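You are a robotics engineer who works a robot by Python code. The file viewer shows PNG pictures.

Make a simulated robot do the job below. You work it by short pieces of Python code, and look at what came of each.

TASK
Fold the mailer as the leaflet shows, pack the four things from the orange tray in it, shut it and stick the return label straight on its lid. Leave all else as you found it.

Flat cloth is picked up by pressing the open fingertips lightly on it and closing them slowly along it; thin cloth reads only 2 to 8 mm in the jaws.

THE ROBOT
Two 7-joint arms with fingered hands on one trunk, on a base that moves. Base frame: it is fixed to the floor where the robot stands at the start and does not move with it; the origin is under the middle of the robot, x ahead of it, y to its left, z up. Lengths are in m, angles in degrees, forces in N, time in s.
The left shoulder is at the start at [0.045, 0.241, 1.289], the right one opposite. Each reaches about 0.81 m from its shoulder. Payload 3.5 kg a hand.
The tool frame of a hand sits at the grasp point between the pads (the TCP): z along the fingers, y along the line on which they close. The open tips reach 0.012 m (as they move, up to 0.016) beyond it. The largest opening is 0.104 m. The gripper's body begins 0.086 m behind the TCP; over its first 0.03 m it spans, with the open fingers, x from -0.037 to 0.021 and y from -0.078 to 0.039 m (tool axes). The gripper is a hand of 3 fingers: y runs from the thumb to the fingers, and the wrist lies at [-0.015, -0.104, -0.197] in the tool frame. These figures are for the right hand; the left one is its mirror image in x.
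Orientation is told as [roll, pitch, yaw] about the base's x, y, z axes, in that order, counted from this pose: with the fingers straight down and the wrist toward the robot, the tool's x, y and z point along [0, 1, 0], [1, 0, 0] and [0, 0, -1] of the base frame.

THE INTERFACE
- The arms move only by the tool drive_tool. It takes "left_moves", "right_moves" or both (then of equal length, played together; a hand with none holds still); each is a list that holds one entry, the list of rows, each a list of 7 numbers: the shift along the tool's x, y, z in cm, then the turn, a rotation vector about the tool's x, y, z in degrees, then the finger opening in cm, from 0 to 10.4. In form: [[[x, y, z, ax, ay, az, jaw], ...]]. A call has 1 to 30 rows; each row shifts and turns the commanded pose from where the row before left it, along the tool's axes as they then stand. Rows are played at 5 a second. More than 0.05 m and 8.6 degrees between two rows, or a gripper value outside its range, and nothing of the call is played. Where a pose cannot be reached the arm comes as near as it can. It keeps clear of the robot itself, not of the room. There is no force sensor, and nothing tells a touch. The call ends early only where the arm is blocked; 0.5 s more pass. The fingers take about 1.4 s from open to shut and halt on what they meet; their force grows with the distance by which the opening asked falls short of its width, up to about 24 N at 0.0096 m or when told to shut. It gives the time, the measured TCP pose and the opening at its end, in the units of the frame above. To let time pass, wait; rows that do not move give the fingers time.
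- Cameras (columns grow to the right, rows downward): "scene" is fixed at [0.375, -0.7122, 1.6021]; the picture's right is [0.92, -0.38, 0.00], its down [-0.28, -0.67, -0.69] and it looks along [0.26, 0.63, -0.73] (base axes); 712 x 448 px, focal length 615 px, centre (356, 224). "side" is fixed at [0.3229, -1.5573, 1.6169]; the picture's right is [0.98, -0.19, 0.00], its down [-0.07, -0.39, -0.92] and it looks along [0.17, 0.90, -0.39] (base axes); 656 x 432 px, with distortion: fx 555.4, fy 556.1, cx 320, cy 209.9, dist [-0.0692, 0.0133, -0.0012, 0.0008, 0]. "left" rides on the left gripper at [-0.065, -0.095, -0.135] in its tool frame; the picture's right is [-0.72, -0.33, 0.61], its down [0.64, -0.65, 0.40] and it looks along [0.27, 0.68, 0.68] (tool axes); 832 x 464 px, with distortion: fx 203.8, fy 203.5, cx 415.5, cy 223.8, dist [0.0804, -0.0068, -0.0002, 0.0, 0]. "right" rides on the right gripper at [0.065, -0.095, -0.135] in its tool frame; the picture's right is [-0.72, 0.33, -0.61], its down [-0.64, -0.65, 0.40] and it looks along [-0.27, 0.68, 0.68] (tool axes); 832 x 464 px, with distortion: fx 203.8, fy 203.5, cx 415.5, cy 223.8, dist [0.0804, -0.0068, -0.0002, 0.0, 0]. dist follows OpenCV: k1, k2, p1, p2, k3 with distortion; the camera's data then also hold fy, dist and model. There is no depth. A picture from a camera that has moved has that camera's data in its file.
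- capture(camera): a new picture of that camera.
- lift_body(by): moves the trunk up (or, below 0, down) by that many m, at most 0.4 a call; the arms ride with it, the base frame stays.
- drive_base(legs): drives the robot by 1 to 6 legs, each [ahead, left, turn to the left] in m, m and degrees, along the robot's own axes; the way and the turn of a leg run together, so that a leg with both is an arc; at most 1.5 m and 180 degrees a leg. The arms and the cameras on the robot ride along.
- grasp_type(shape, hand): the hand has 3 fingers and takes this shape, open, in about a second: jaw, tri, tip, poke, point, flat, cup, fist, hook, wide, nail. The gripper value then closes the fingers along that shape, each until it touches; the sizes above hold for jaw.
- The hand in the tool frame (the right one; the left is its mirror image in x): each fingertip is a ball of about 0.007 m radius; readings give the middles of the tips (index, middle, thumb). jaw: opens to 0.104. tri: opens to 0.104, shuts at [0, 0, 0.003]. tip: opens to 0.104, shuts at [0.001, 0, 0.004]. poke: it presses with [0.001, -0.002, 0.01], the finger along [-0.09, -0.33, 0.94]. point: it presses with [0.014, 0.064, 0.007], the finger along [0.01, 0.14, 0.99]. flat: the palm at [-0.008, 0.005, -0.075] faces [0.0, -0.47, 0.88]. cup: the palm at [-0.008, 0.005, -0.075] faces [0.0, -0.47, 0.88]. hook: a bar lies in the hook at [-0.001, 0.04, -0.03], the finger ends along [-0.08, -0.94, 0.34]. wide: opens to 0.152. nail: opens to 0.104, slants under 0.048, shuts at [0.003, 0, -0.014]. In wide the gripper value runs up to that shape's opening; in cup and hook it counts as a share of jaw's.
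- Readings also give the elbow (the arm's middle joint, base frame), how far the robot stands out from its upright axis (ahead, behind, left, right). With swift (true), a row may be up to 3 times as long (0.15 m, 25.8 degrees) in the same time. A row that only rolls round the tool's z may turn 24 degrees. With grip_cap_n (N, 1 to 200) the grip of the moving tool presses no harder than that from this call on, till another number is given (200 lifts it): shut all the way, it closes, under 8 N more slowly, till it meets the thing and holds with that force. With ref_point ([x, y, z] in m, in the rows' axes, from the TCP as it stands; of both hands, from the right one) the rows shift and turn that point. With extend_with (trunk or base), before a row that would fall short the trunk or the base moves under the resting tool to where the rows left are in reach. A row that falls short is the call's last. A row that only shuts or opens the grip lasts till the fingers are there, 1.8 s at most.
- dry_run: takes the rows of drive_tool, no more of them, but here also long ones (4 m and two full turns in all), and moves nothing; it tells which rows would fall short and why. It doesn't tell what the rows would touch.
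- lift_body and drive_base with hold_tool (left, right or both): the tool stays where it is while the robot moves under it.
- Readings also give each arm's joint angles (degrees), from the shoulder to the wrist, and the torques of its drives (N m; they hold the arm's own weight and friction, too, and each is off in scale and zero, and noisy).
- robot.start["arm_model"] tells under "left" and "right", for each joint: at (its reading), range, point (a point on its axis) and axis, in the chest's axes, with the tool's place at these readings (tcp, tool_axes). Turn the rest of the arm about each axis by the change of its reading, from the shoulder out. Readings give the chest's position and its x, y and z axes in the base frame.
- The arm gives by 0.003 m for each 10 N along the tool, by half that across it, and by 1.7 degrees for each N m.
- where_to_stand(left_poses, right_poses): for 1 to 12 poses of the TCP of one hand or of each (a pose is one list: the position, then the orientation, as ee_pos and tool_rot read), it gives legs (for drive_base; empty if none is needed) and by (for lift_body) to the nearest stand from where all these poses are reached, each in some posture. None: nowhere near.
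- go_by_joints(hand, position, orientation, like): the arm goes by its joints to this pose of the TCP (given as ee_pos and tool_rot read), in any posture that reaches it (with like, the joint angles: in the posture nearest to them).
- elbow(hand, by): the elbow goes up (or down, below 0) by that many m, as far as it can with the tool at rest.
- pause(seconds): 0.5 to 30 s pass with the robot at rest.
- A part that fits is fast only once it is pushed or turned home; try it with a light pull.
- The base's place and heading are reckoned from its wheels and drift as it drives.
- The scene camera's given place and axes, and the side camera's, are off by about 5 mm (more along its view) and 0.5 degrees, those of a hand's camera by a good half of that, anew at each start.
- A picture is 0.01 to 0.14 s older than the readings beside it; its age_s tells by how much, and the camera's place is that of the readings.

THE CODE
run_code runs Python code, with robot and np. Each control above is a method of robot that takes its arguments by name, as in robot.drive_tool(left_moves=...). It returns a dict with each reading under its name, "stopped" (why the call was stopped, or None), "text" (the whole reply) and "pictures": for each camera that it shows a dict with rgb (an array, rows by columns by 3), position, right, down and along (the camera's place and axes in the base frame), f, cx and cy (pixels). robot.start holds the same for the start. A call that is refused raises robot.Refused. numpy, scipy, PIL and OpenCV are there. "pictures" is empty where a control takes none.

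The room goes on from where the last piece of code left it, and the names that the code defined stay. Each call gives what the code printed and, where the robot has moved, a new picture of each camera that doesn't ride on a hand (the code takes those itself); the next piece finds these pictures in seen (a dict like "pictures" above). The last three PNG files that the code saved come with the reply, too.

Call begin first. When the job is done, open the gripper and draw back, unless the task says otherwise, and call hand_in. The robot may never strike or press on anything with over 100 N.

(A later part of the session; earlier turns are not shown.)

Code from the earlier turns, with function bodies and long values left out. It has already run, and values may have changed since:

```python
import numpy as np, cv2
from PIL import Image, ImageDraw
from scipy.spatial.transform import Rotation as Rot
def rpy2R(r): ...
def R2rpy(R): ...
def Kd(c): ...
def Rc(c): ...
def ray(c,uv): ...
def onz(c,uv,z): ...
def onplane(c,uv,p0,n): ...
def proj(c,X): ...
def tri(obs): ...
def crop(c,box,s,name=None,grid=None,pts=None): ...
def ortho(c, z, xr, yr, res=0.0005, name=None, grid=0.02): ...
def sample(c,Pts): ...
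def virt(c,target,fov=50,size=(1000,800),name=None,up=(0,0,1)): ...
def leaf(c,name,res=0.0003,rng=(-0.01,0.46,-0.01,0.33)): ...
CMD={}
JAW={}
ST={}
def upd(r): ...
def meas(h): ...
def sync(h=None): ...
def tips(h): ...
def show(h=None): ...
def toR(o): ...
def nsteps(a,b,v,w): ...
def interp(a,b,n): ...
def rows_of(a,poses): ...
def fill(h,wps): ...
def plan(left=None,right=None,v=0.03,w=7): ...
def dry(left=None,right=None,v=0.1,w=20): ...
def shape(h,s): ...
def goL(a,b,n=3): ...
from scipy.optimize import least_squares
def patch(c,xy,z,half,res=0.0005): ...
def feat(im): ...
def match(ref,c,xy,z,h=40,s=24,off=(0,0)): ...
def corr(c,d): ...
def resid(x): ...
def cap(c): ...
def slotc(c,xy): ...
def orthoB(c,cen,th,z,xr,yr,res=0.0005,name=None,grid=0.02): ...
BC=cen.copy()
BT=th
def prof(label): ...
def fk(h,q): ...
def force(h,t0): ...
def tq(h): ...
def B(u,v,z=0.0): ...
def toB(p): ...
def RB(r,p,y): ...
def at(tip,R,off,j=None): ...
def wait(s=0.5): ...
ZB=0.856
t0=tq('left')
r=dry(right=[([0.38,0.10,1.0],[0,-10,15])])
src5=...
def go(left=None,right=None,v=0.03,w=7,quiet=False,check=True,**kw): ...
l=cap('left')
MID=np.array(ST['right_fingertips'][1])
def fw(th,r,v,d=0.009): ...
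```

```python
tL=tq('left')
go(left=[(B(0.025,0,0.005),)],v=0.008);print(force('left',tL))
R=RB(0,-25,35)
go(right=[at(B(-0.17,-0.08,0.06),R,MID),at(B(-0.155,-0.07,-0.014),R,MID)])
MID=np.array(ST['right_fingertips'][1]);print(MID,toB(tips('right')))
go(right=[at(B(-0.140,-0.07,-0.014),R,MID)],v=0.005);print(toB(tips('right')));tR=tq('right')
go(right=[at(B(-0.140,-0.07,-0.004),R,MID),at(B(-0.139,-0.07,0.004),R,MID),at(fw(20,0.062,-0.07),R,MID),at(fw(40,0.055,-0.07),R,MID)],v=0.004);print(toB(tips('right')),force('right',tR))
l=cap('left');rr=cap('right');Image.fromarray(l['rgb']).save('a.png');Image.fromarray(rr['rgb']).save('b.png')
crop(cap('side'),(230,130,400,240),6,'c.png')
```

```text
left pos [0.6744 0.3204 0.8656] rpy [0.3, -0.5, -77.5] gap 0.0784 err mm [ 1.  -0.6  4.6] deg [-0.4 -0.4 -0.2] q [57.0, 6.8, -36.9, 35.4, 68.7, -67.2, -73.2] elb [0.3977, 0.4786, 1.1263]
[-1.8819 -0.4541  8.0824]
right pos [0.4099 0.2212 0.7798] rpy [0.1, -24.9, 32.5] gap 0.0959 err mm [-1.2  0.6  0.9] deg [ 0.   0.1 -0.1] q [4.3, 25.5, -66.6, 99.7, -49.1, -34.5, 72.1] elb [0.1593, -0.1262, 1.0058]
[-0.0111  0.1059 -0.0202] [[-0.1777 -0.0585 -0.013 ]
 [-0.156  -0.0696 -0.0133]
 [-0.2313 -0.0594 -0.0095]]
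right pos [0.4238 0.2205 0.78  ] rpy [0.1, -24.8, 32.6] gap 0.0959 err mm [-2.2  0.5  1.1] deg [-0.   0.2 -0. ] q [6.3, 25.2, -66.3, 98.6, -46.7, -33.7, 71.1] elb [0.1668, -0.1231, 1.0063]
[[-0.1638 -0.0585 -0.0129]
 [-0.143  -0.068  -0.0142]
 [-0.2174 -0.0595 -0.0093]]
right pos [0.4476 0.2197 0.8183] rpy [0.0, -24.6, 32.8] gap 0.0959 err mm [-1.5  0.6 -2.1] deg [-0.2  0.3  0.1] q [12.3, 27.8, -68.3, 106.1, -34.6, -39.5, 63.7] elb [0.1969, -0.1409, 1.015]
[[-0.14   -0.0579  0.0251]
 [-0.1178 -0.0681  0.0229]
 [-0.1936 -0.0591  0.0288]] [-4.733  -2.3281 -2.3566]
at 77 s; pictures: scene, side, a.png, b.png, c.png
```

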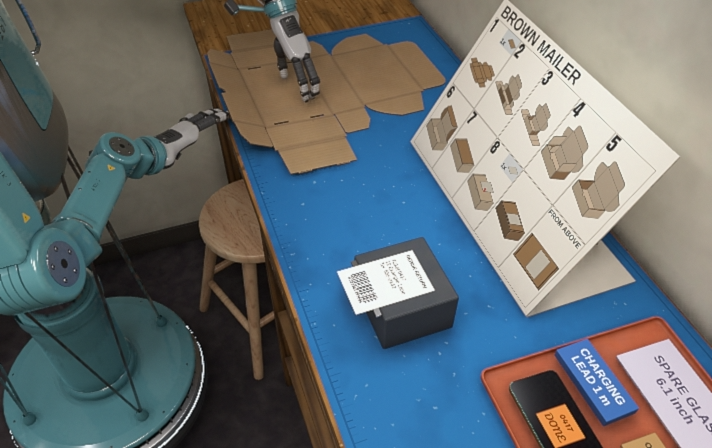

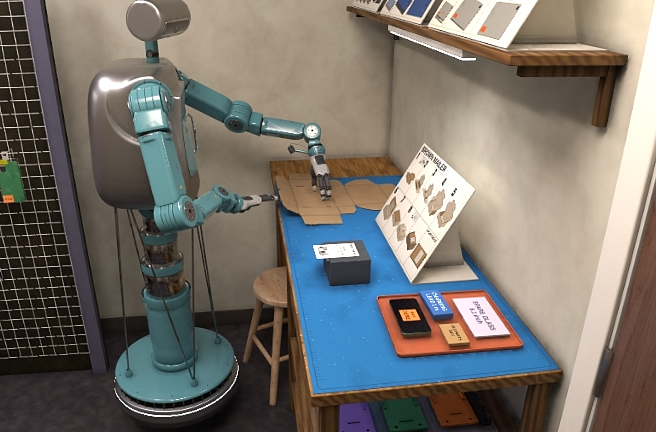

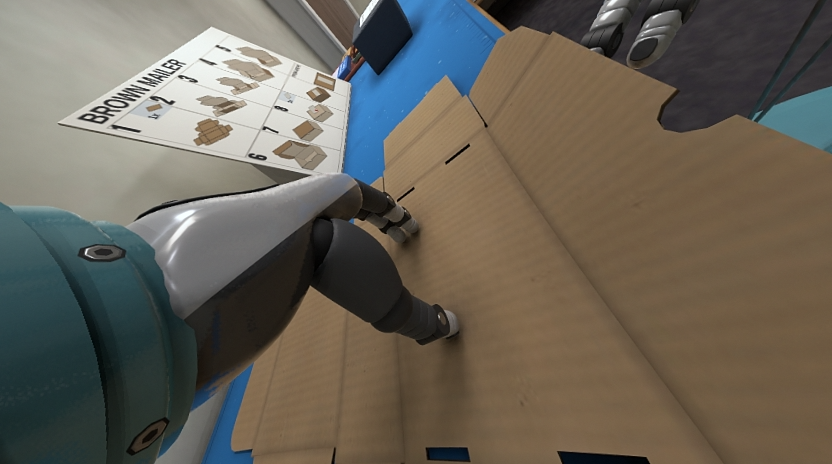

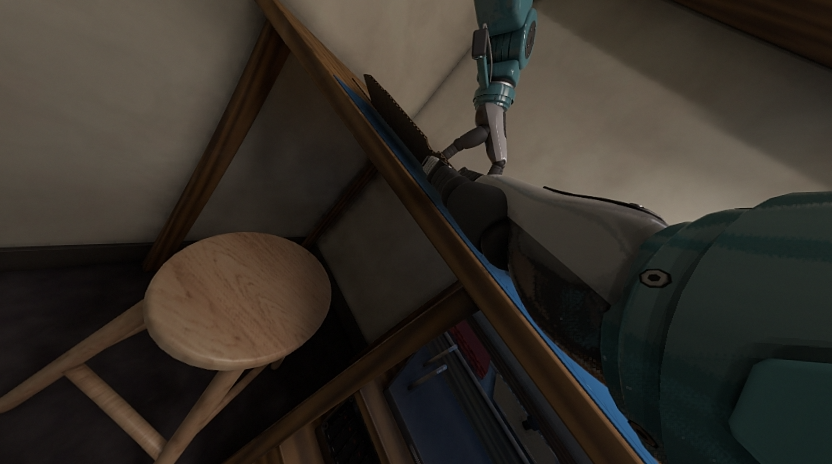

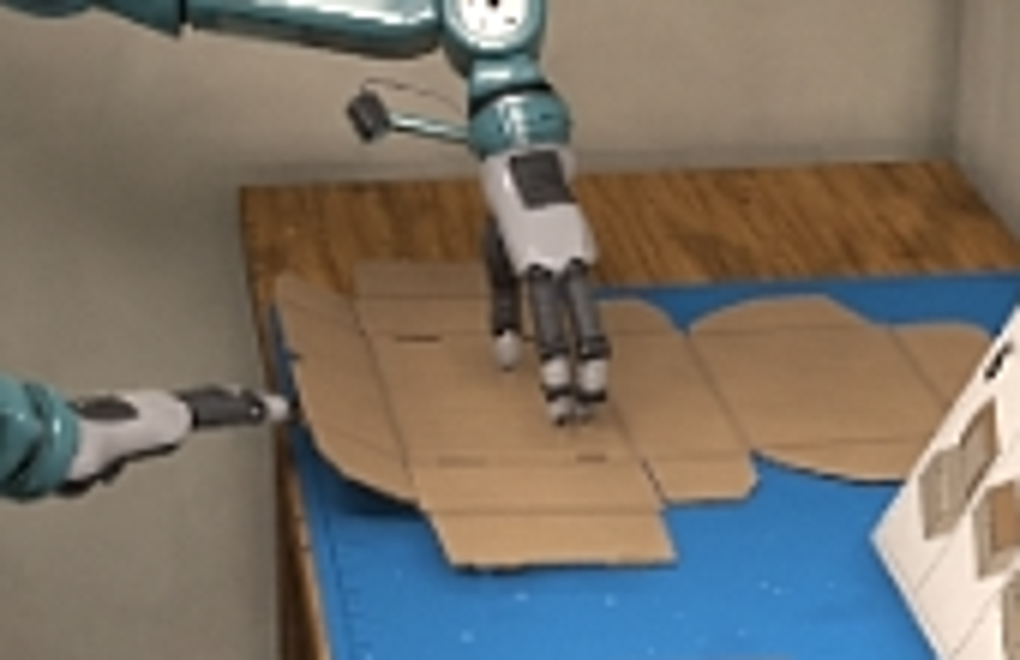

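```python
src6='''
def mir(P,su=1,sv=1): return [(a*su,b*sv) for a,b in P]
ear=[(.072,.106),(.072,.166),(.076,.170),(.119,.170),(.132,.145),(.135,.106)]
wing=[(.139,.096),(.143,.110),(.152,.124),(.170,.139),(.197,.156),(.244,.156),(.264,.096)]
PAN={'base':(None,None,None,[(-.069,-.109),(-.069,.109),(.069,.109),(.069,-.109)]),
'F':('base',(-.069,0),(0,1),[(-.069,-.106),(-.137,-.106),(-.137,-.01),(-.127,0),(-.137,.01),(-.137,.106),(-.069,.106)]),
'K':('base',(.069,0),(0,-1),[(.069,-.106),(.137,-.106),(.137,.106),(.069,.106)]),
'lid':('K',(.137,0),(0,-1),[(.137,-.096),(.271,-.096),(.271,.096),(.137,.096)]),
'T':('lid',(.271,0),(0,-1),[(.271,-.092),(.315,-.092),(.328,-.086),(.333,-.074),(.333,.074),(.328,.086),(.315,.092),(.271,.092)])}
for s,n in((1,'L'),(-1,'R')):
    PAN['eF'+n]=('F',(0,.106*s),(s,0),mir(ear,-1,s))
    PAN['eK'+n]=('K',(0,.106*s),(s,0),mir(ear,1,s))
    PAN['w'+n]=('lid',(0,.096*s),(s,0),mir(wing,1,s))
    PAN['S'+n]=('base',(0,.109*s),(s,0),mir([(-.070,.109),(-.070,.177),(.070,.177),(.070,.109)],1,s))
    PAN['p'+n]=('S'+n,(0,.177*s),(s,0),mir([(-.067,.177),(-.066,.184),(.066,.184),(.067,.177)],1,s))
    PAN['I'+n]=('p'+n,(0,.184*s),(s,0),mir([(-.066,.184),(-.063,.250),(.063,.250),(.066,.184)],1,s))
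M=dict(x=BC[0],y=BC[1],z=ZB,rx=0,ry=0,rz=np.degrees(BT));M.update({k:0.0 for k in PAN if k!='base'})
def panT(m,n):
    if n=='base':
        T=np.eye(4);T[:3,:3]=Rot.from_euler('xyz',[m['rx'],m['ry'],m['rz']],degrees=True).as_matrix();T[:3,3]=[m['x'],m['y'],m['z']];return T
    par,p,a,_=PAN[n];p=np.array([p[0],p[1],-0.001]);R=Rot.from_rotvec(np.array([a[0],a[1],0])*np.radians(m[n])).as_matrix()
    A=np.eye(4);A[:3,:3]=R;A[:3,3]=p-R@p
    return panT(m,par)@A
def PP(n,u,v,z=0,m=None):
    return (panT(m or M,n)@np.array([u,v,z,1.]))[:3]
def poly(m,n,z=0):
    T=panT(m,n);P=np.array(PAN[n][3]);return np.c_[P,np.full(len(P),z)]@T[:3,:3].T+T[:3,3]
SLOT=[[(su*.022,sv*.0995),(su*.051,sv*.0995),(su*.051,sv*.1045),(su*.022,sv*.1045)] for su in(1,-1) for sv in(1,-1)]
def over(c,box=None,s=2,name=None,m=None,grid=None,only=None,draw=True):
    m=m or M;box=box or (0,0,c['rgb'].shape[1],c['rgb'].shape[0])
    im=crop(c,box,s,None,grid);d=ImageDraw.Draw(im)
    Ps=[poly(m,n) for n in PAN if only is None or n in only]+[np.array([PP('base',a,b,0,m) for a,b in S]) for S in SLOT]
    for P in (Ps if draw else []):
        for a,b in zip(P,np.roll(P,-1,0)):
            Q=a+(b-a)*np.linspace(0,1,9)[:,None]
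            Y=(Q-c['position'])@Rc(c).T;ok=(Y[:,2]>0.01)&(np.hypot(Y[:,0],Y[:,1])<2.4*Y[:,2])
            if ok.sum()<2: continue
            q=(proj(c,Q[ok])+.5-box[:2])*s;d.line([tuple(x) for x in q],fill=(0,255,0),width=1)
    if name: im.save(name)
    return im
def fit(obs,keys,m=None,pri=None):
    m=dict(m or M);sc=np.array([0.001 if k in 'xyz' else 1 for k in keys]);x0=np.array([m[k] for k in keys])/sc
    def f(x):
        m.update(zip(keys,x*sc));return np.r_[np.concatenate([proj(c,PP(*p,m=m))-uv for c,p,uv in obs]),(x-x0)*0.01]
    s=least_squares(f,x0,loss='soft_l1');e=f(s.x)
    print({k:round(float(m[k]),4 if k in 'xyz' else 1) for k in keys},'res',np.round(e[:2*len(obs)],1))
    return m
def useM():
    global BC,BT
    BC=np.array([M['x'],M['y']]);BT=np.radians(M['rz'])
'''
open('h2.py','a').write(src6);exec(src6)
BC0=BC.copy();BT0=BT
Sx=cap('scene');Dx=cap('side')
M['F']=35
over(Sx,(190,10,470,200),5,'a.png',grid=20);over(l,None,1.8,'b.png',grid=50)
```

```text
at 77 s; pictures: a.png, b.png
```

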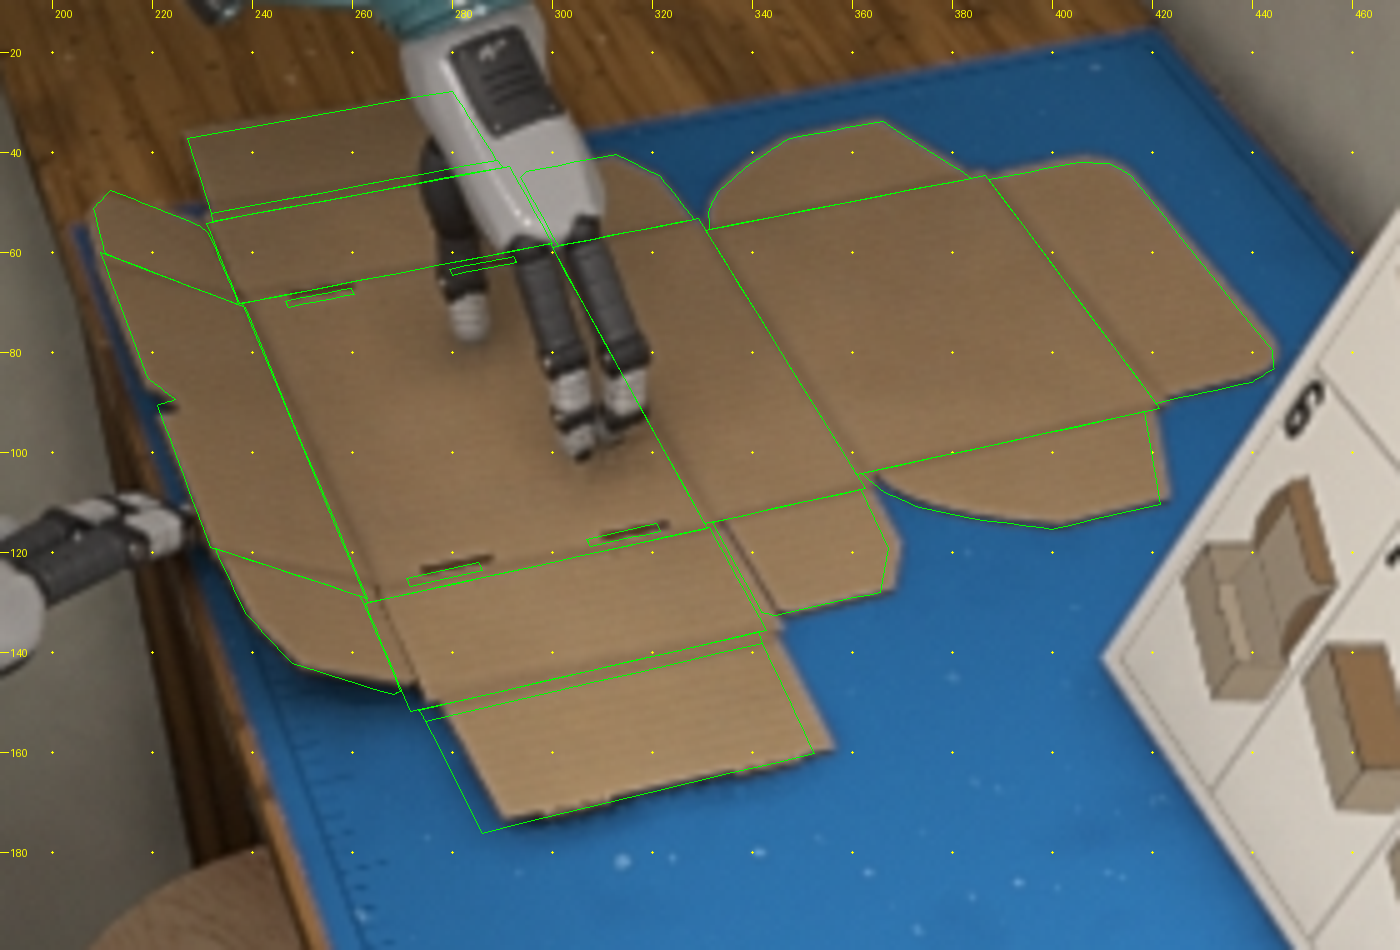

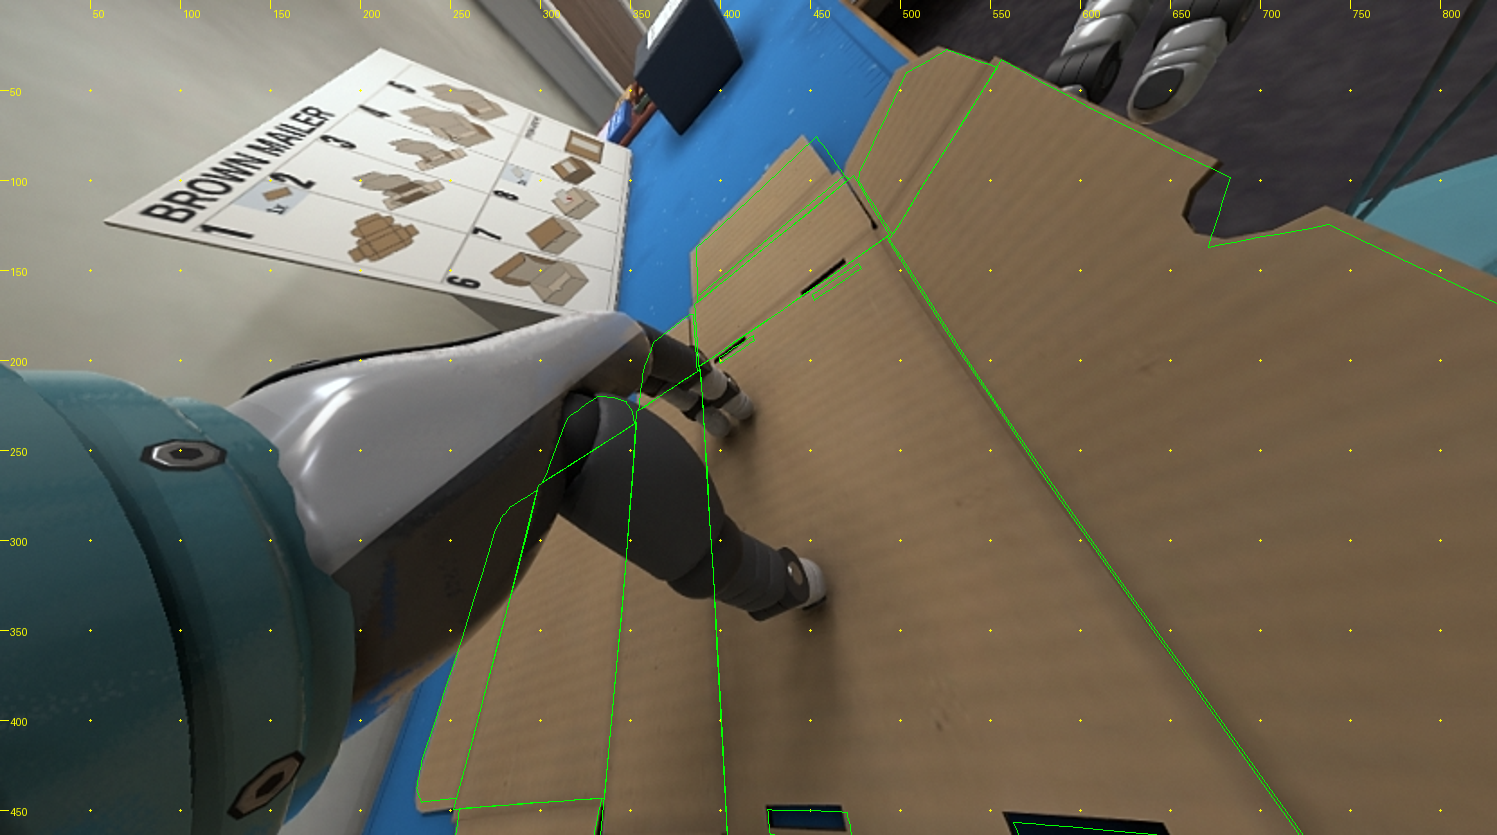

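```python
go(left=[(B(0.025,0,0.000),)],v=0.004);print(force('left',tL))
BC=BC0+np.array([0.002,0]);BT=BT0+np.radians(0.8)
for th_,v_ in [(55,-0.05),(70,-0.035),(85,-0.03),(100,-0.03),(115,-0.03)]:
    go(right=[at(fw(th_,0.057,v_),R,MID)],v=0.006,quiet=True);print(th_,toB(tips('right'))[1],force('right',tR),np.array(ST['right_fingertips'][1])-MID)
M['F']=115;Sx=cap('scene');l=cap('left');over(l,None,1.5,'a.png',grid=50,only=['base','F','eFR','eFL','SR'])
go(right=[at(fw(80,0.057,-0.03),R,MID),at(fw(50,0.06,-0.03),R,MID),at(B(-0.17,-0.03,0.05),R,MID)],v=0.01,quiet=True)
wait(1)
M['F']=80;Sx=cap('scene');l=cap('left');over(Sx,(190,10,470,200),5,'b.png',grid=20);over(l,None,1.5,'c.png',grid=50,only=['base','F','eFR','eFL','SR'])
```

```text
left pos [0.6766 0.3191 0.8677] rpy [0.4, 0.0, -77.4] gap 0.0789 err mm [ 3.2 -1.9 11.7] deg [ 0.1 -0.4 -0.1] q [57.9, 6.0, -37.0, 33.6, 68.5, -66.9, -73.6] elb [0.4019, 0.4744, 1.1266]
[-1.5765 -1.7262 17.2865]
55 [-0.1087 -0.0498  0.0403] [-5.3863 -4.7625 -2.8021] [ 0.0005  0.0009 -0.0003]
70 [-0.0985 -0.0349  0.0599] [-5.235  -4.4334  0.2807] [ 0.0002  0.0042 -0.0081]
85 [-0.0847 -0.0266  0.0576] [-8.6686 -6.0598  5.4018] [0.0015 0.0001 0.0007]
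100 [-0.0717 -0.0275  0.0551] [-8.9961 -4.4968  5.5136] [ 0.0018 -0.0021  0.0042]
115 [-0.054  -0.0292  0.0629] [-8.9199 -4.8502  3.6258] [-0.0019  0.0021 -0.0054]
at 89 s; pictures: scene, side, a.png, b.png, c.png
```

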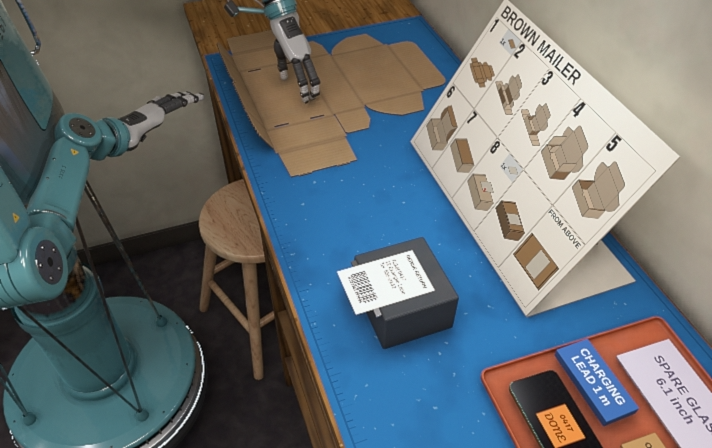

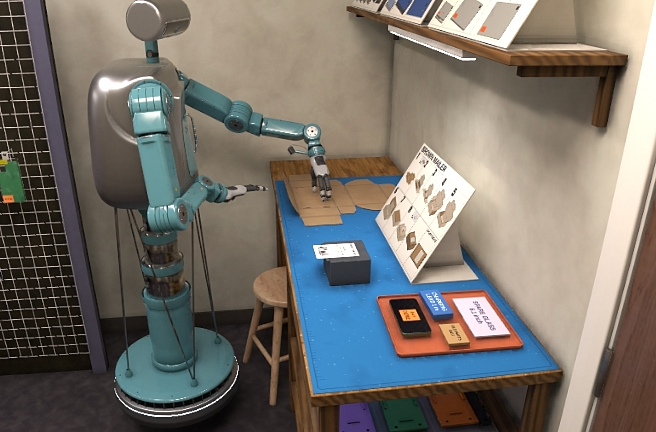

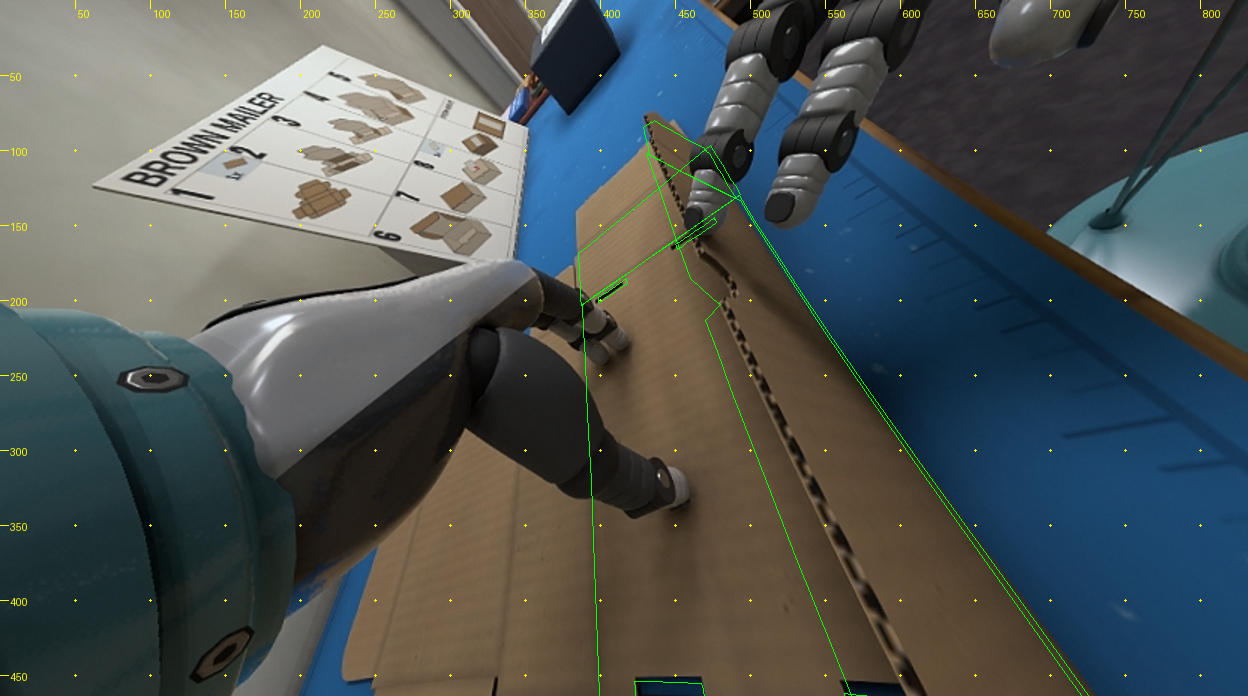

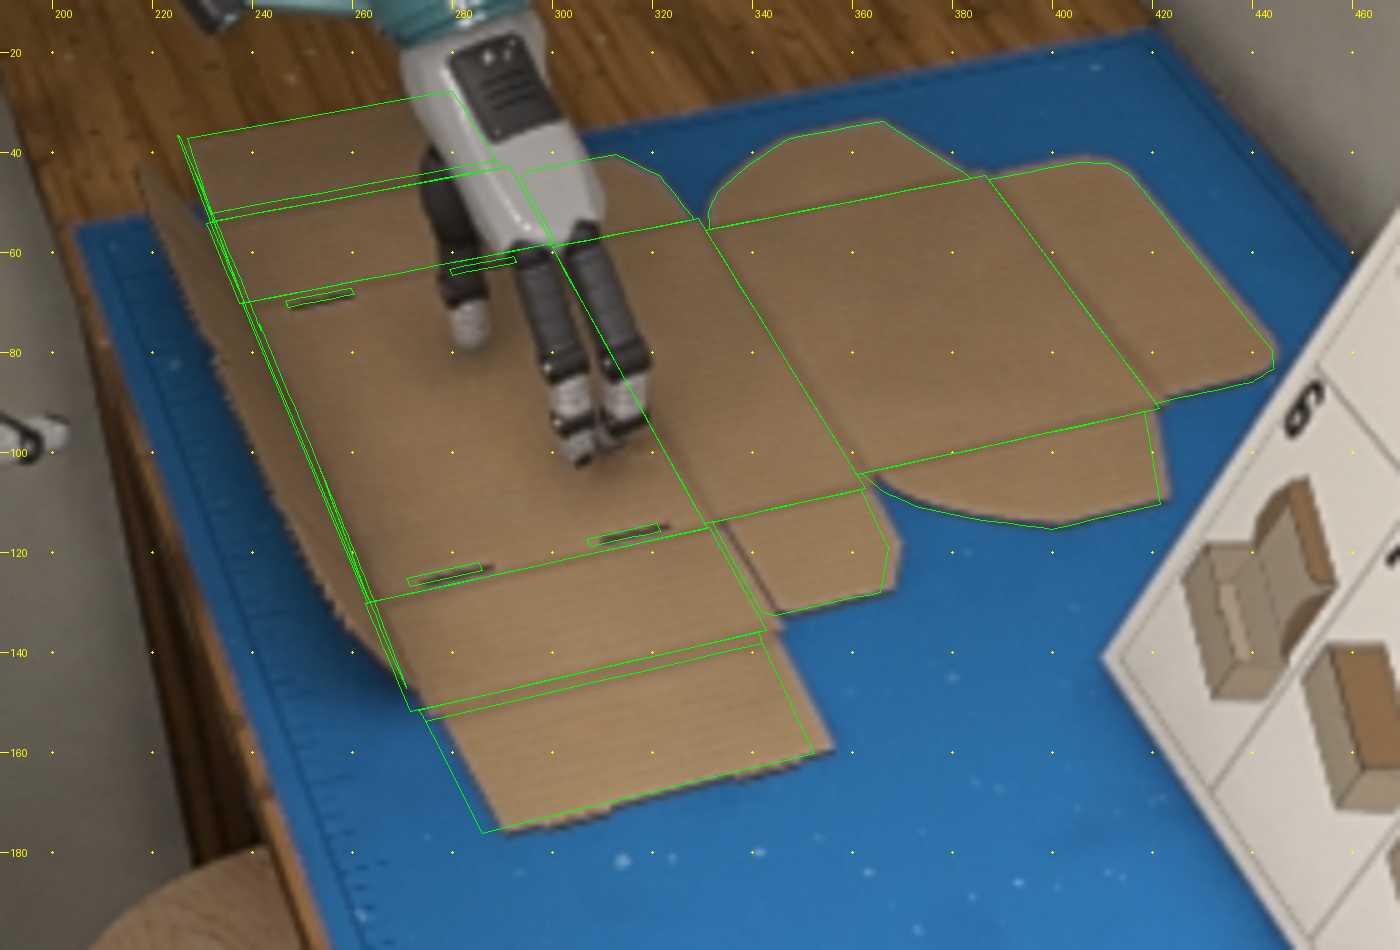

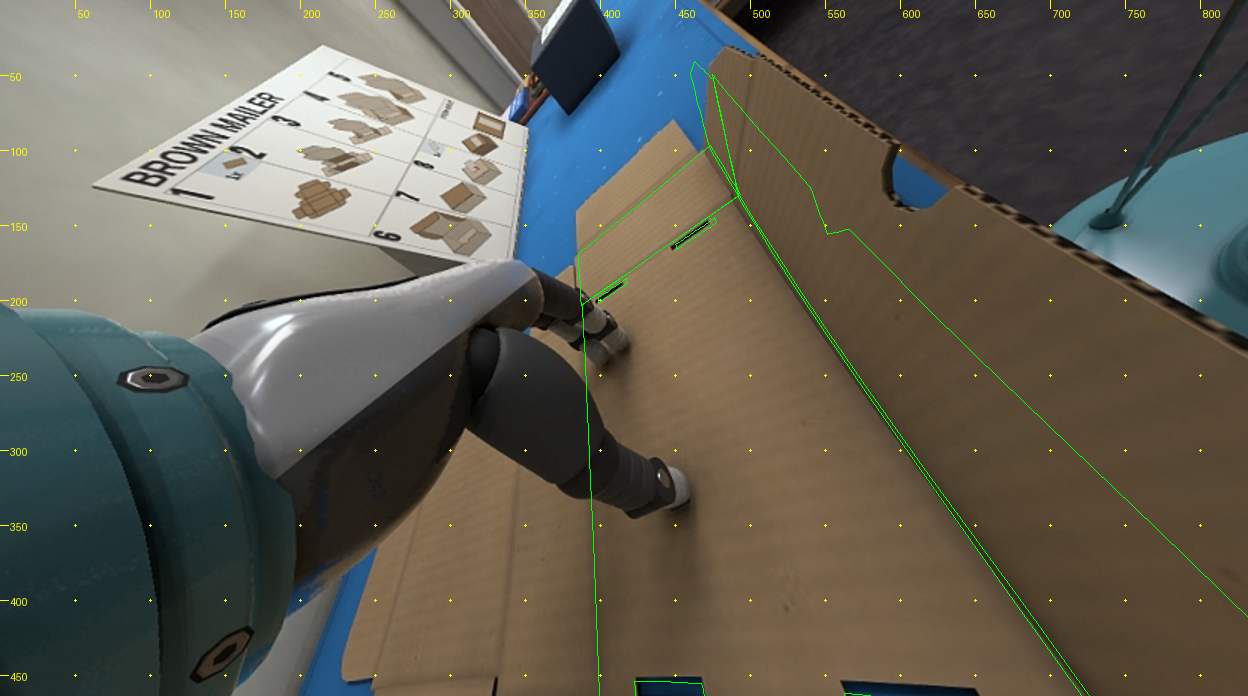

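```python
M=fit([(Sx,('IR',-.063,-.25),(290,175.5)),(Sx,('IR',.063,-.25),(356,159)),(Sx,('wL',.244,.156),(366,33.5)),(Sx,('wR',.244,-.156),(423,109)),(Sx,('IL',-.063,.25),(227,37)),(l,('F',-.137,-.01),(598,96)),(l,('F',-.137,.01),(636,124))],['x','y','rz','F']);useM()
shape('right','jaw');go(right=[(None,None,0.0)],quiet=True)
JT=np.array([-0.002,0,0.004])
def fw(th,r,v,d=0.010):
    t=np.radians(th);return B(-0.069-r*np.cos(t)-d*np.sin(t),v,-0.001+r*np.sin(t)-d*np.cos(t))
R1=RB(0,-50,35);R2=RB(0,-30,35)
go(right=[at(B(-0.15,-0.03,0.05),R1,JT),at(fw(50,0.055,-0.03),R1,JT)],v=0.02);tR=tq('right')
go(right=[at(fw(75,0.055,-0.03),R1,JT),at(fw(95,0.055,-0.03),R1,JT),at(fw(110,0.055,-0.03),R2,JT),at(fw(125,0.055,-0.03),R2,JT),at(fw(140,0.055,-0.03),R2,JT)],v=0.008);print(toB(tips('right')),force('right',tR))
M['F']=140;l=cap('left');over(l,None,1.5,'a.png',grid=50,only=['base','F','eFR','eFL','SR'])
go(right=[at(fw(110,0.057,-0.03),R2,JT),at(fw(80,0.057,-0.03),R1,JT),at(B(-0.13,-0.03,0.055),R1,JT)],v=0.01,quiet=True)
wait(1)
M['F']=90;Sx=cap('scene');l=cap('left');over(l,None,1.5,'c.png',grid=50,only=['base','F','eFR','eFL','SR'])
```

```text
{'x': 0.6512, 'y': 0.3205, 'rz': -1.5, 'F': 59.2} res [-0.1  0.6 -0.2  0.5 -0.  -0.3  0.4  0.3 -0.3  0.9 -0.8  2.4  0.7 -0.7]
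right pos [0.5352 0.2927 0.8936] rpy [-0.1, -50.1, 33.5] gap 0.0 err mm [ 0.4 -0.7  0.3] deg [ 0.  -0.1 -0.1] q [14.4, 13.7, -60.7, 90.0, -81.0, -25.4, 99.0] elb [0.213, -0.0695, 1.0006]
right pos [0.6129 0.2942 0.9025] rpy [0.4, -30.0, 33.4] gap 0.0 err mm [-1.4  2.3  1. ] deg [0.3 0.2 0.1] q [40.8, 13.9, -71.7, 86.5, -14.3, -36.9, 60.8] elb [0.3302, -0.0677, 1.0554]
[[-0.0372 -0.0191  0.0448]
 [-0.0322 -0.0371  0.0446]
 [-0.0379 -0.0288  0.045 ]] [-14.7662  -5.6535   6.7979]
at 104 s; pictures: scene, side, a.png, c.png
```

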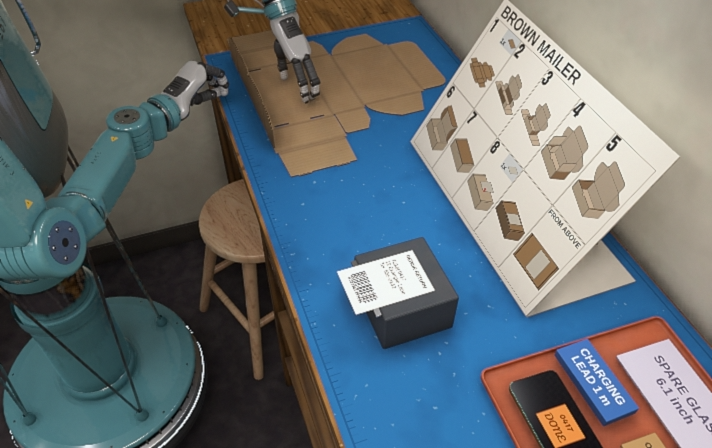

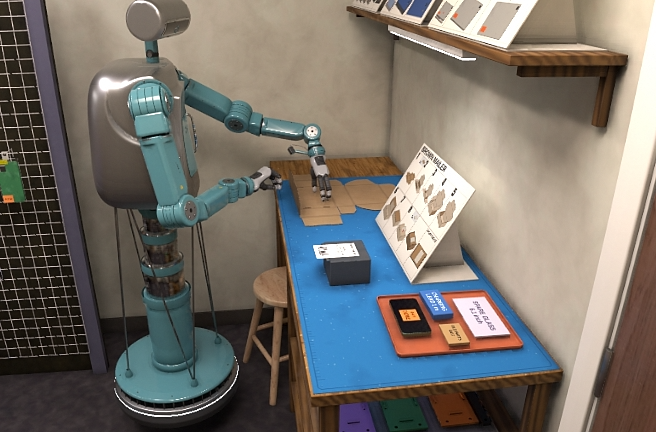

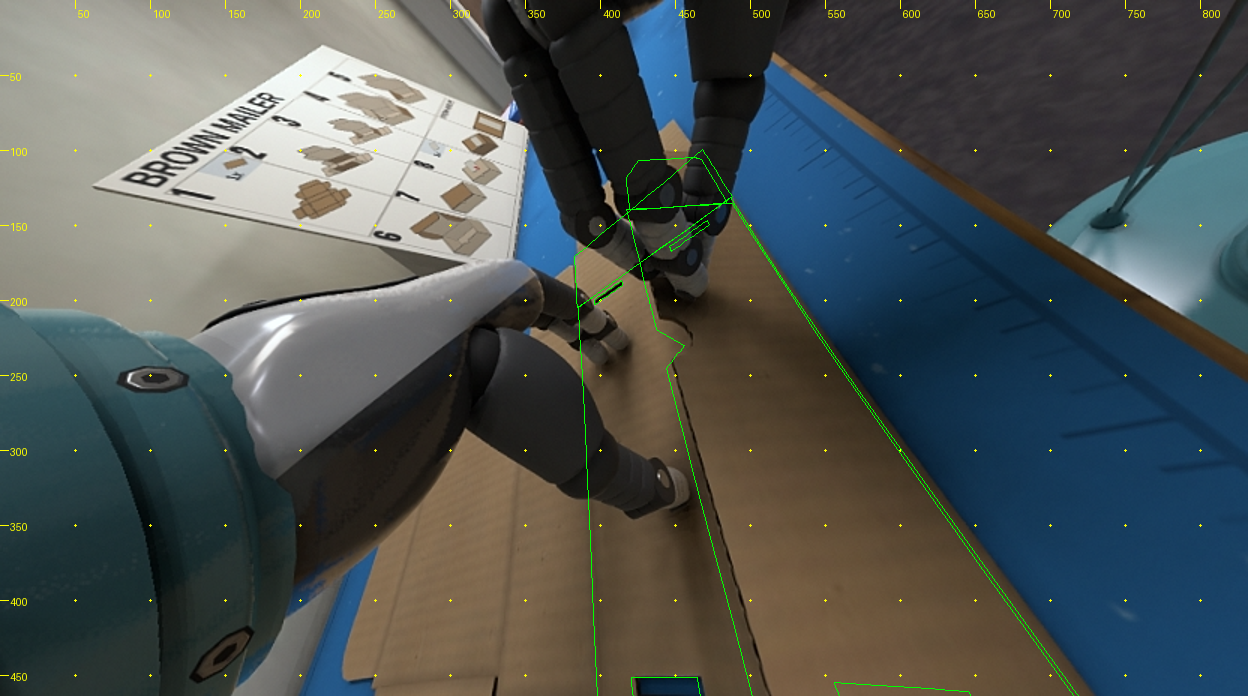

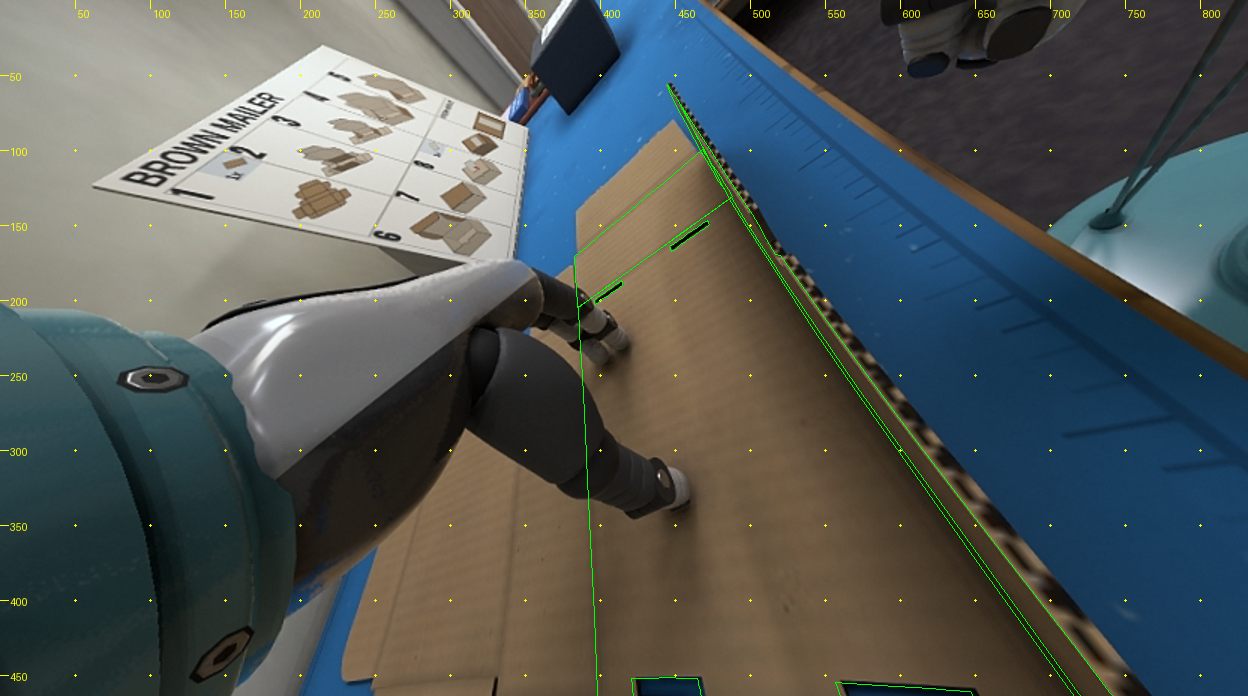

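```python
M['F']=90
go(left=[(B(0.025,0,0.02),)],v=0.008,quiet=True)
go(left=[(B(0.01,0.03,0.12),RB(0,0,-50))],right=[([0.52,0.20,0.95],RB(0,-40,35)),([0.58,0.10,1.0],RB(0,-20,45))],v=0.03)
r=upd(robot.lift_body(by=-0.12,hold_tool='both'));print(r['text']);show();sync()
```

```text
left pos [0.6617 0.3501 0.9787] rpy [0.4, -0.2, -51.7] gap 0.081 err mm [-0.2 -0.1  2.7] deg [ 0.1 -0.4 -0.2] q [49.5, 22.4, -35.7, 81.4, 55.2, -73.9, -21.5] elb [0.3645, 0.5617, 1.1057]
right pos [0.581  0.1002 0.9989] rpy [0.0, -20.1, 43.8] gap 0.0 err mm [ 1.   0.2 -1.1] deg [ 0.1 -0.1  0.3] q [66.8, 55.6, -85.1, 116.6, 35.6, -29.5, 39.5] elb [0.319, -0.2533, 1.2033]
time_s: 110.0
left_ee_pos: [0.6619, 0.349, 0.9788]
left_tool_rot: [0.4, -0.2, -51.6]
left_finger_gap: 0.081
left_shape: jaw
left_fingertips: [[-0.0054, 0.0468, 0.0041], [0.0108, 0.0469, 0.004], [0.0002, -0.0484, 0.0033]]
left_joint angles: [62.4, 24.6, -31.3, 95.5, 59.2, -90.6, -9.7]
left_joint torques: [11.82, 0.77, 4.48, 1.69, 0.09, 0.48, 0.03]
left_elbow: [0.4167, 0.5731, 1.0201]
right_ee_pos: [0.5807, 0.1002, 0.9993]
right_tool_rot: [0.0, -20.1, 43.8]
right_finger_gap: 0.0
right_shape: jaw
right_fingertips: [[0.0065, 0.0035, 0.004], [-0.0107, 0.0, 0.0011], [-0.0011, -0.0017, 0.0007]]
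right_joint angles: [85.6, 61.5, -78.9, 130.8, 53.7, -43.6, 37.8]
right_joint torques: [6.79, 1.19, 6.01, 0.27, -0.11, 0.81, 0.02]
right_elbow: [0.3394, -0.2731, 1.1364]
trunk travel left (down, up): [-0.265, 0.489]
robot x, y, heading: [0.0959, 0.218, 0.5]
stands out: [0.623, 0.24, 0.426, 0.556]
chest position: [0.1566, 0.2183, 1.1719]
chest axes: [[0.9876, 0.0026, -0.1569], [-0.0027, 1.0, 0.0], [0.1569, 0.0004, 0.9876]]
left pos [0.6619 0.349  0.9788] rpy [0.4, -0.2, -51.6] gap 0.081 err mm [-0.  -1.2  2.8] deg [ 0.1 -0.4 -0.1] q [62.4, 24.6, -31.3, 95.5, 59.2, -90.6, -9.7] elb [0.4167, 0.5731, 1.0201]
right pos [0.5807 0.1002 0.9993] rpy [0.0, -20.1, 43.8] gap 0.0 err mm [ 0.7  0.2 -0.7] deg [ 0.1 -0.1  0.3] q [85.6, 61.5, -78.9, 130.8, 53.7, -43.6, 37.8] elb [0.3394, -0.2731, 1.1364]
at 110 s; pictures: scene, side
```

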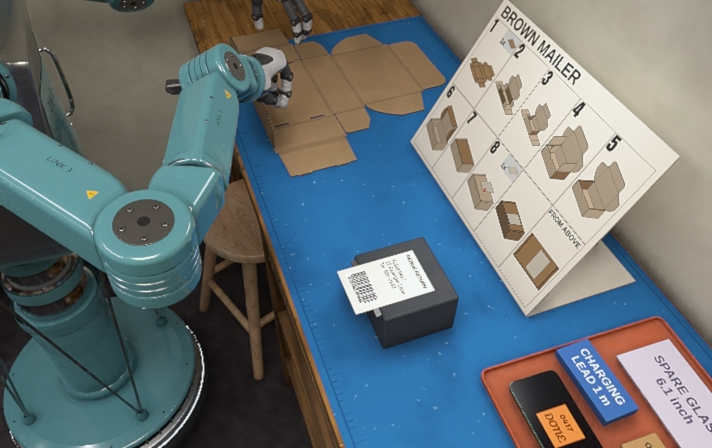

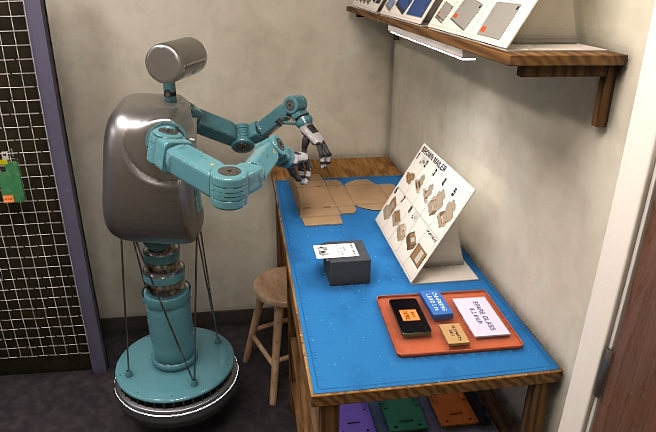

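```python
RH=RB(0,0,-87)
go(left=[(B(-0.03,0.0,0.11),RH,0.09)],right=[([0.60,0.02,1.0],RB(0,-20,45))],v=0.03);print(ST['stands out'])
go(left=[(B(-0.035,0.0,0.018),)],v=0.015);print(toB(tips('left')))
go(left=[(B(-0.055-0.06,0.0,0.018),)],v=0.008);print(toB(tips('left')))
l=cap('left');Sx=cap('scene');M['x']-=0.06;over(l,None,1.5,'a.png',grid=50);over(Sx,(150,10,470,220),4,'b.png',grid=20)
```

```text
left pos [0.6219 0.3219 0.9663] rpy [0.0, 0.0, -88.8] gap 0.0898 err mm [0.7 0.6 0.3] deg [ 0.  -0.  -0.3] q [64.9, 21.2, -33.9, 87.0, 77.4, -97.3, -41.9] elb [0.4292, 0.5546, 1.0265]
right pos [0.5988 0.0206 1.0007] rpy [0.1, -20.2, 43.2] gap 0.0 err mm [-1.2  0.6  0.7] deg [ 0.2 -0.1 -0.3] q [86.5, 73.2, -79.4, 124.1, 75.1, -34.4, 13.4] elb [0.2901, -0.301, 1.1485]
[0.586, 0.24, 0.409, 0.588]
left pos [0.6157 0.322  0.8726] rpy [-0.1, 0.0, -88.6] gap 0.0898 err mm [-0.5  0.6 -1.4] deg [-0.   0.1 -0.1] q [55.0, 22.1, -36.4, 85.4, 72.9, -88.6, -49.4] elb [0.3968, 0.5596, 0.987]
[[-0.0392 -0.0516  0.0125]
 [-0.0218 -0.0513  0.0124]
 [-0.0387  0.0529  0.0135]]
left pos [0.5351 0.3236 0.8745] rpy [-0.1, 0.1, -88.4] gap 0.0898 err mm [-1.1  0.1  0.5] deg [0.1 0.1 0.1] q [44.4, 29.5, -34.9, 108.4, 72.6, -88.7, -38.0] elb [0.3501, 0.597, 0.9604]
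[[-0.1191 -0.0516  0.015 ]
 [-0.1022 -0.0517  0.0142]
 [-0.1195  0.0524  0.0155]]
at 116 s; pictures: scene, side, a.png, b.png
```

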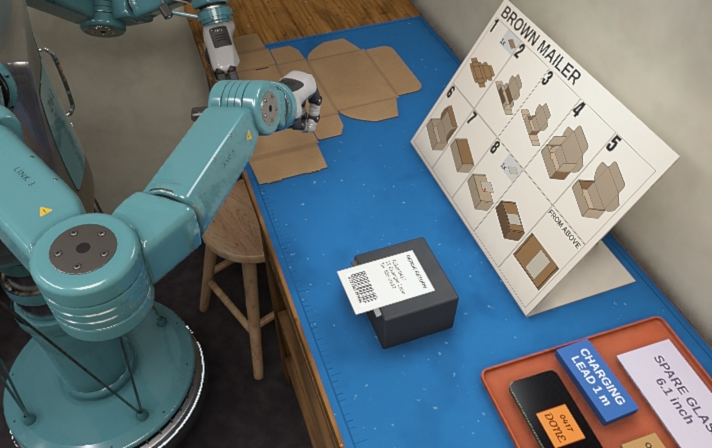

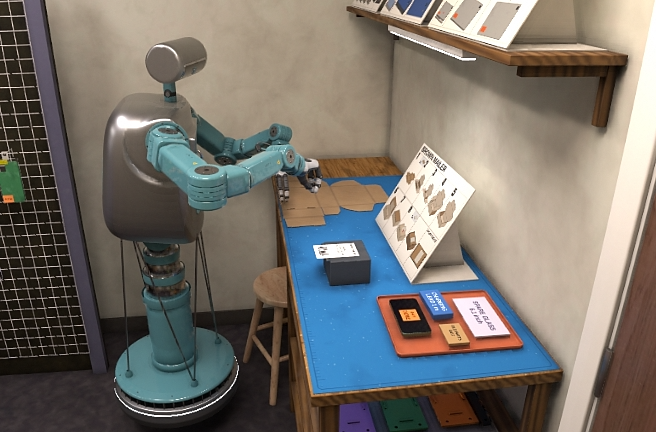

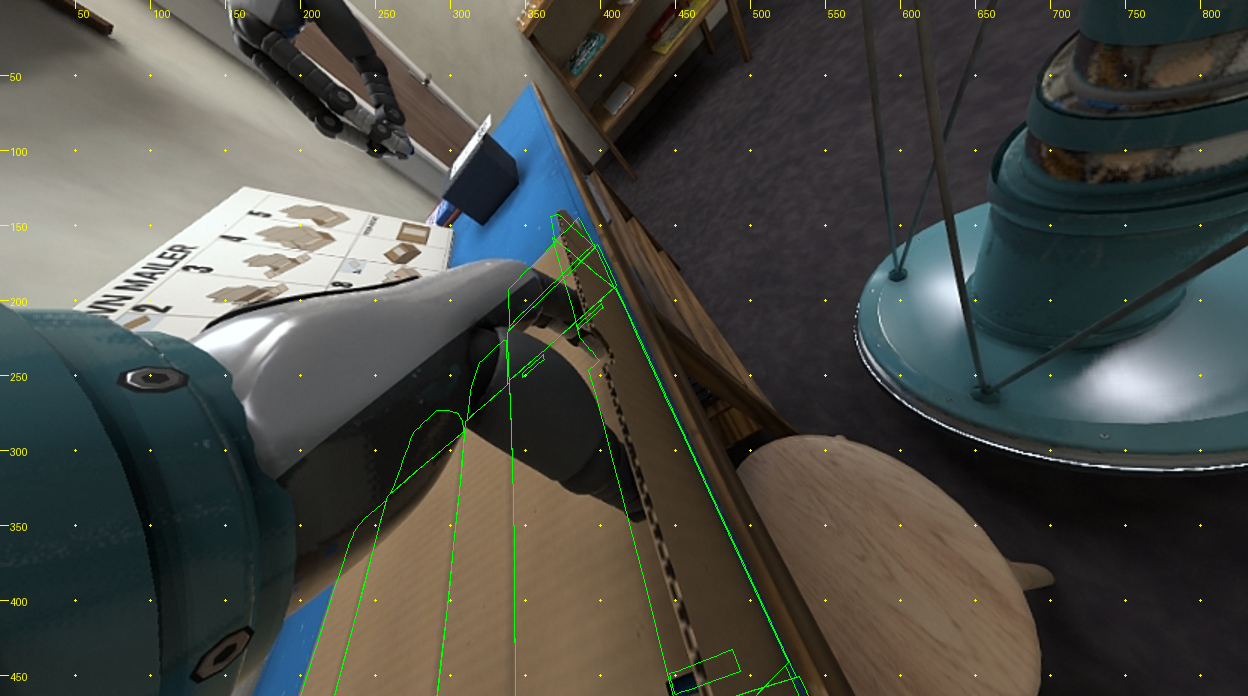

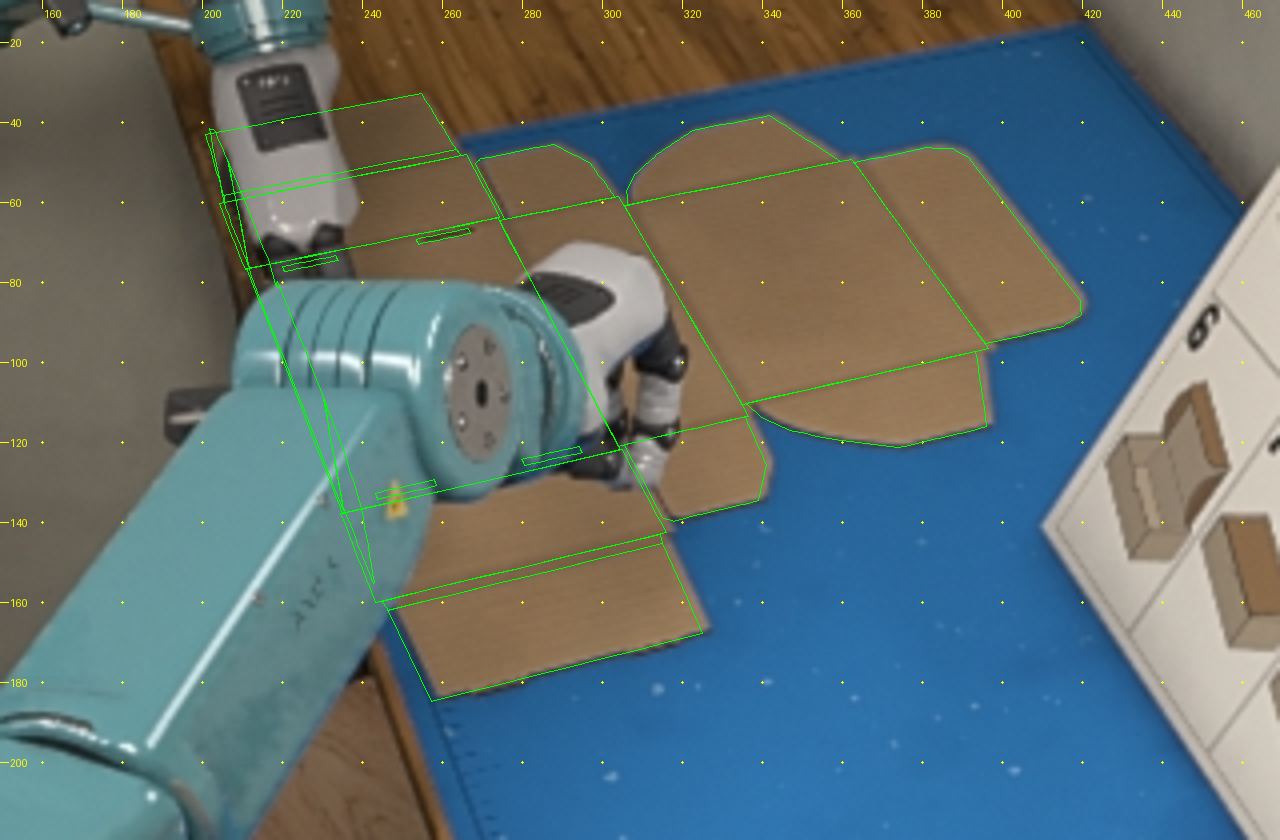

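```python
go(left=[(B(-0.055-0.112,0.0,0.018),)],v=0.008)
M['x']=0.6512-0.110;M['y']=0.3205+0.003;useM()
go(left=[(B(-0.047,0.0,0.018),)],v=0.008,quiet=True)
shape('right','flat');MID=np.array(ST['right_fingertips'][1])
def kw_(th,r,v,d=0.010):
    t=np.radians(th);return B(0.069+r*np.cos(t)+d*np.sin(t),v,-0.001+r*np.sin(t)-d*np.cos(t))
dry(right=[at(B(0.15,-0.22,0.08),RB(0,-20,75),MID),at(B(0.16,-0.19,0.015),RB(0,-20,75),MID),at(B(0.18,-0.06,0.02),RB(0,-22,80),MID),at(kw_(45,0.11,-0.05),RB(0,-25,90),MID),at(kw_(75,0.10,-0.05),RB(0,-25,105),MID),at(kw_(100,0.09,-0.05),RB(0,-25,115),MID)])
l=cap('left');Sx=cap('scene');over(l,None,1.5,'a.png',grid=50);over(Sx,(150,10,470,220),4,'b.png',grid=20)
```

```text
left pos [0.4827 0.3251 0.8743] rpy [-0.1, 0.1, -88.4] gap 0.0899 err mm [-1.5  0.3  0.3] deg [0.1 0.1 0.1] q [38.1, 33.7, -34.3, 121.0, 71.7, -88.1, -31.7] elb [0.321, 0.6159, 0.9501]
every row is in reach
right fingertips at the last pose, as now bent (base frame): [[0.585, 0.253, 0.948], [0.603, 0.272, 0.946], [0.575, 0.198, 0.952]]
at 119 s; pictures: scene, side, a.png, b.png
```

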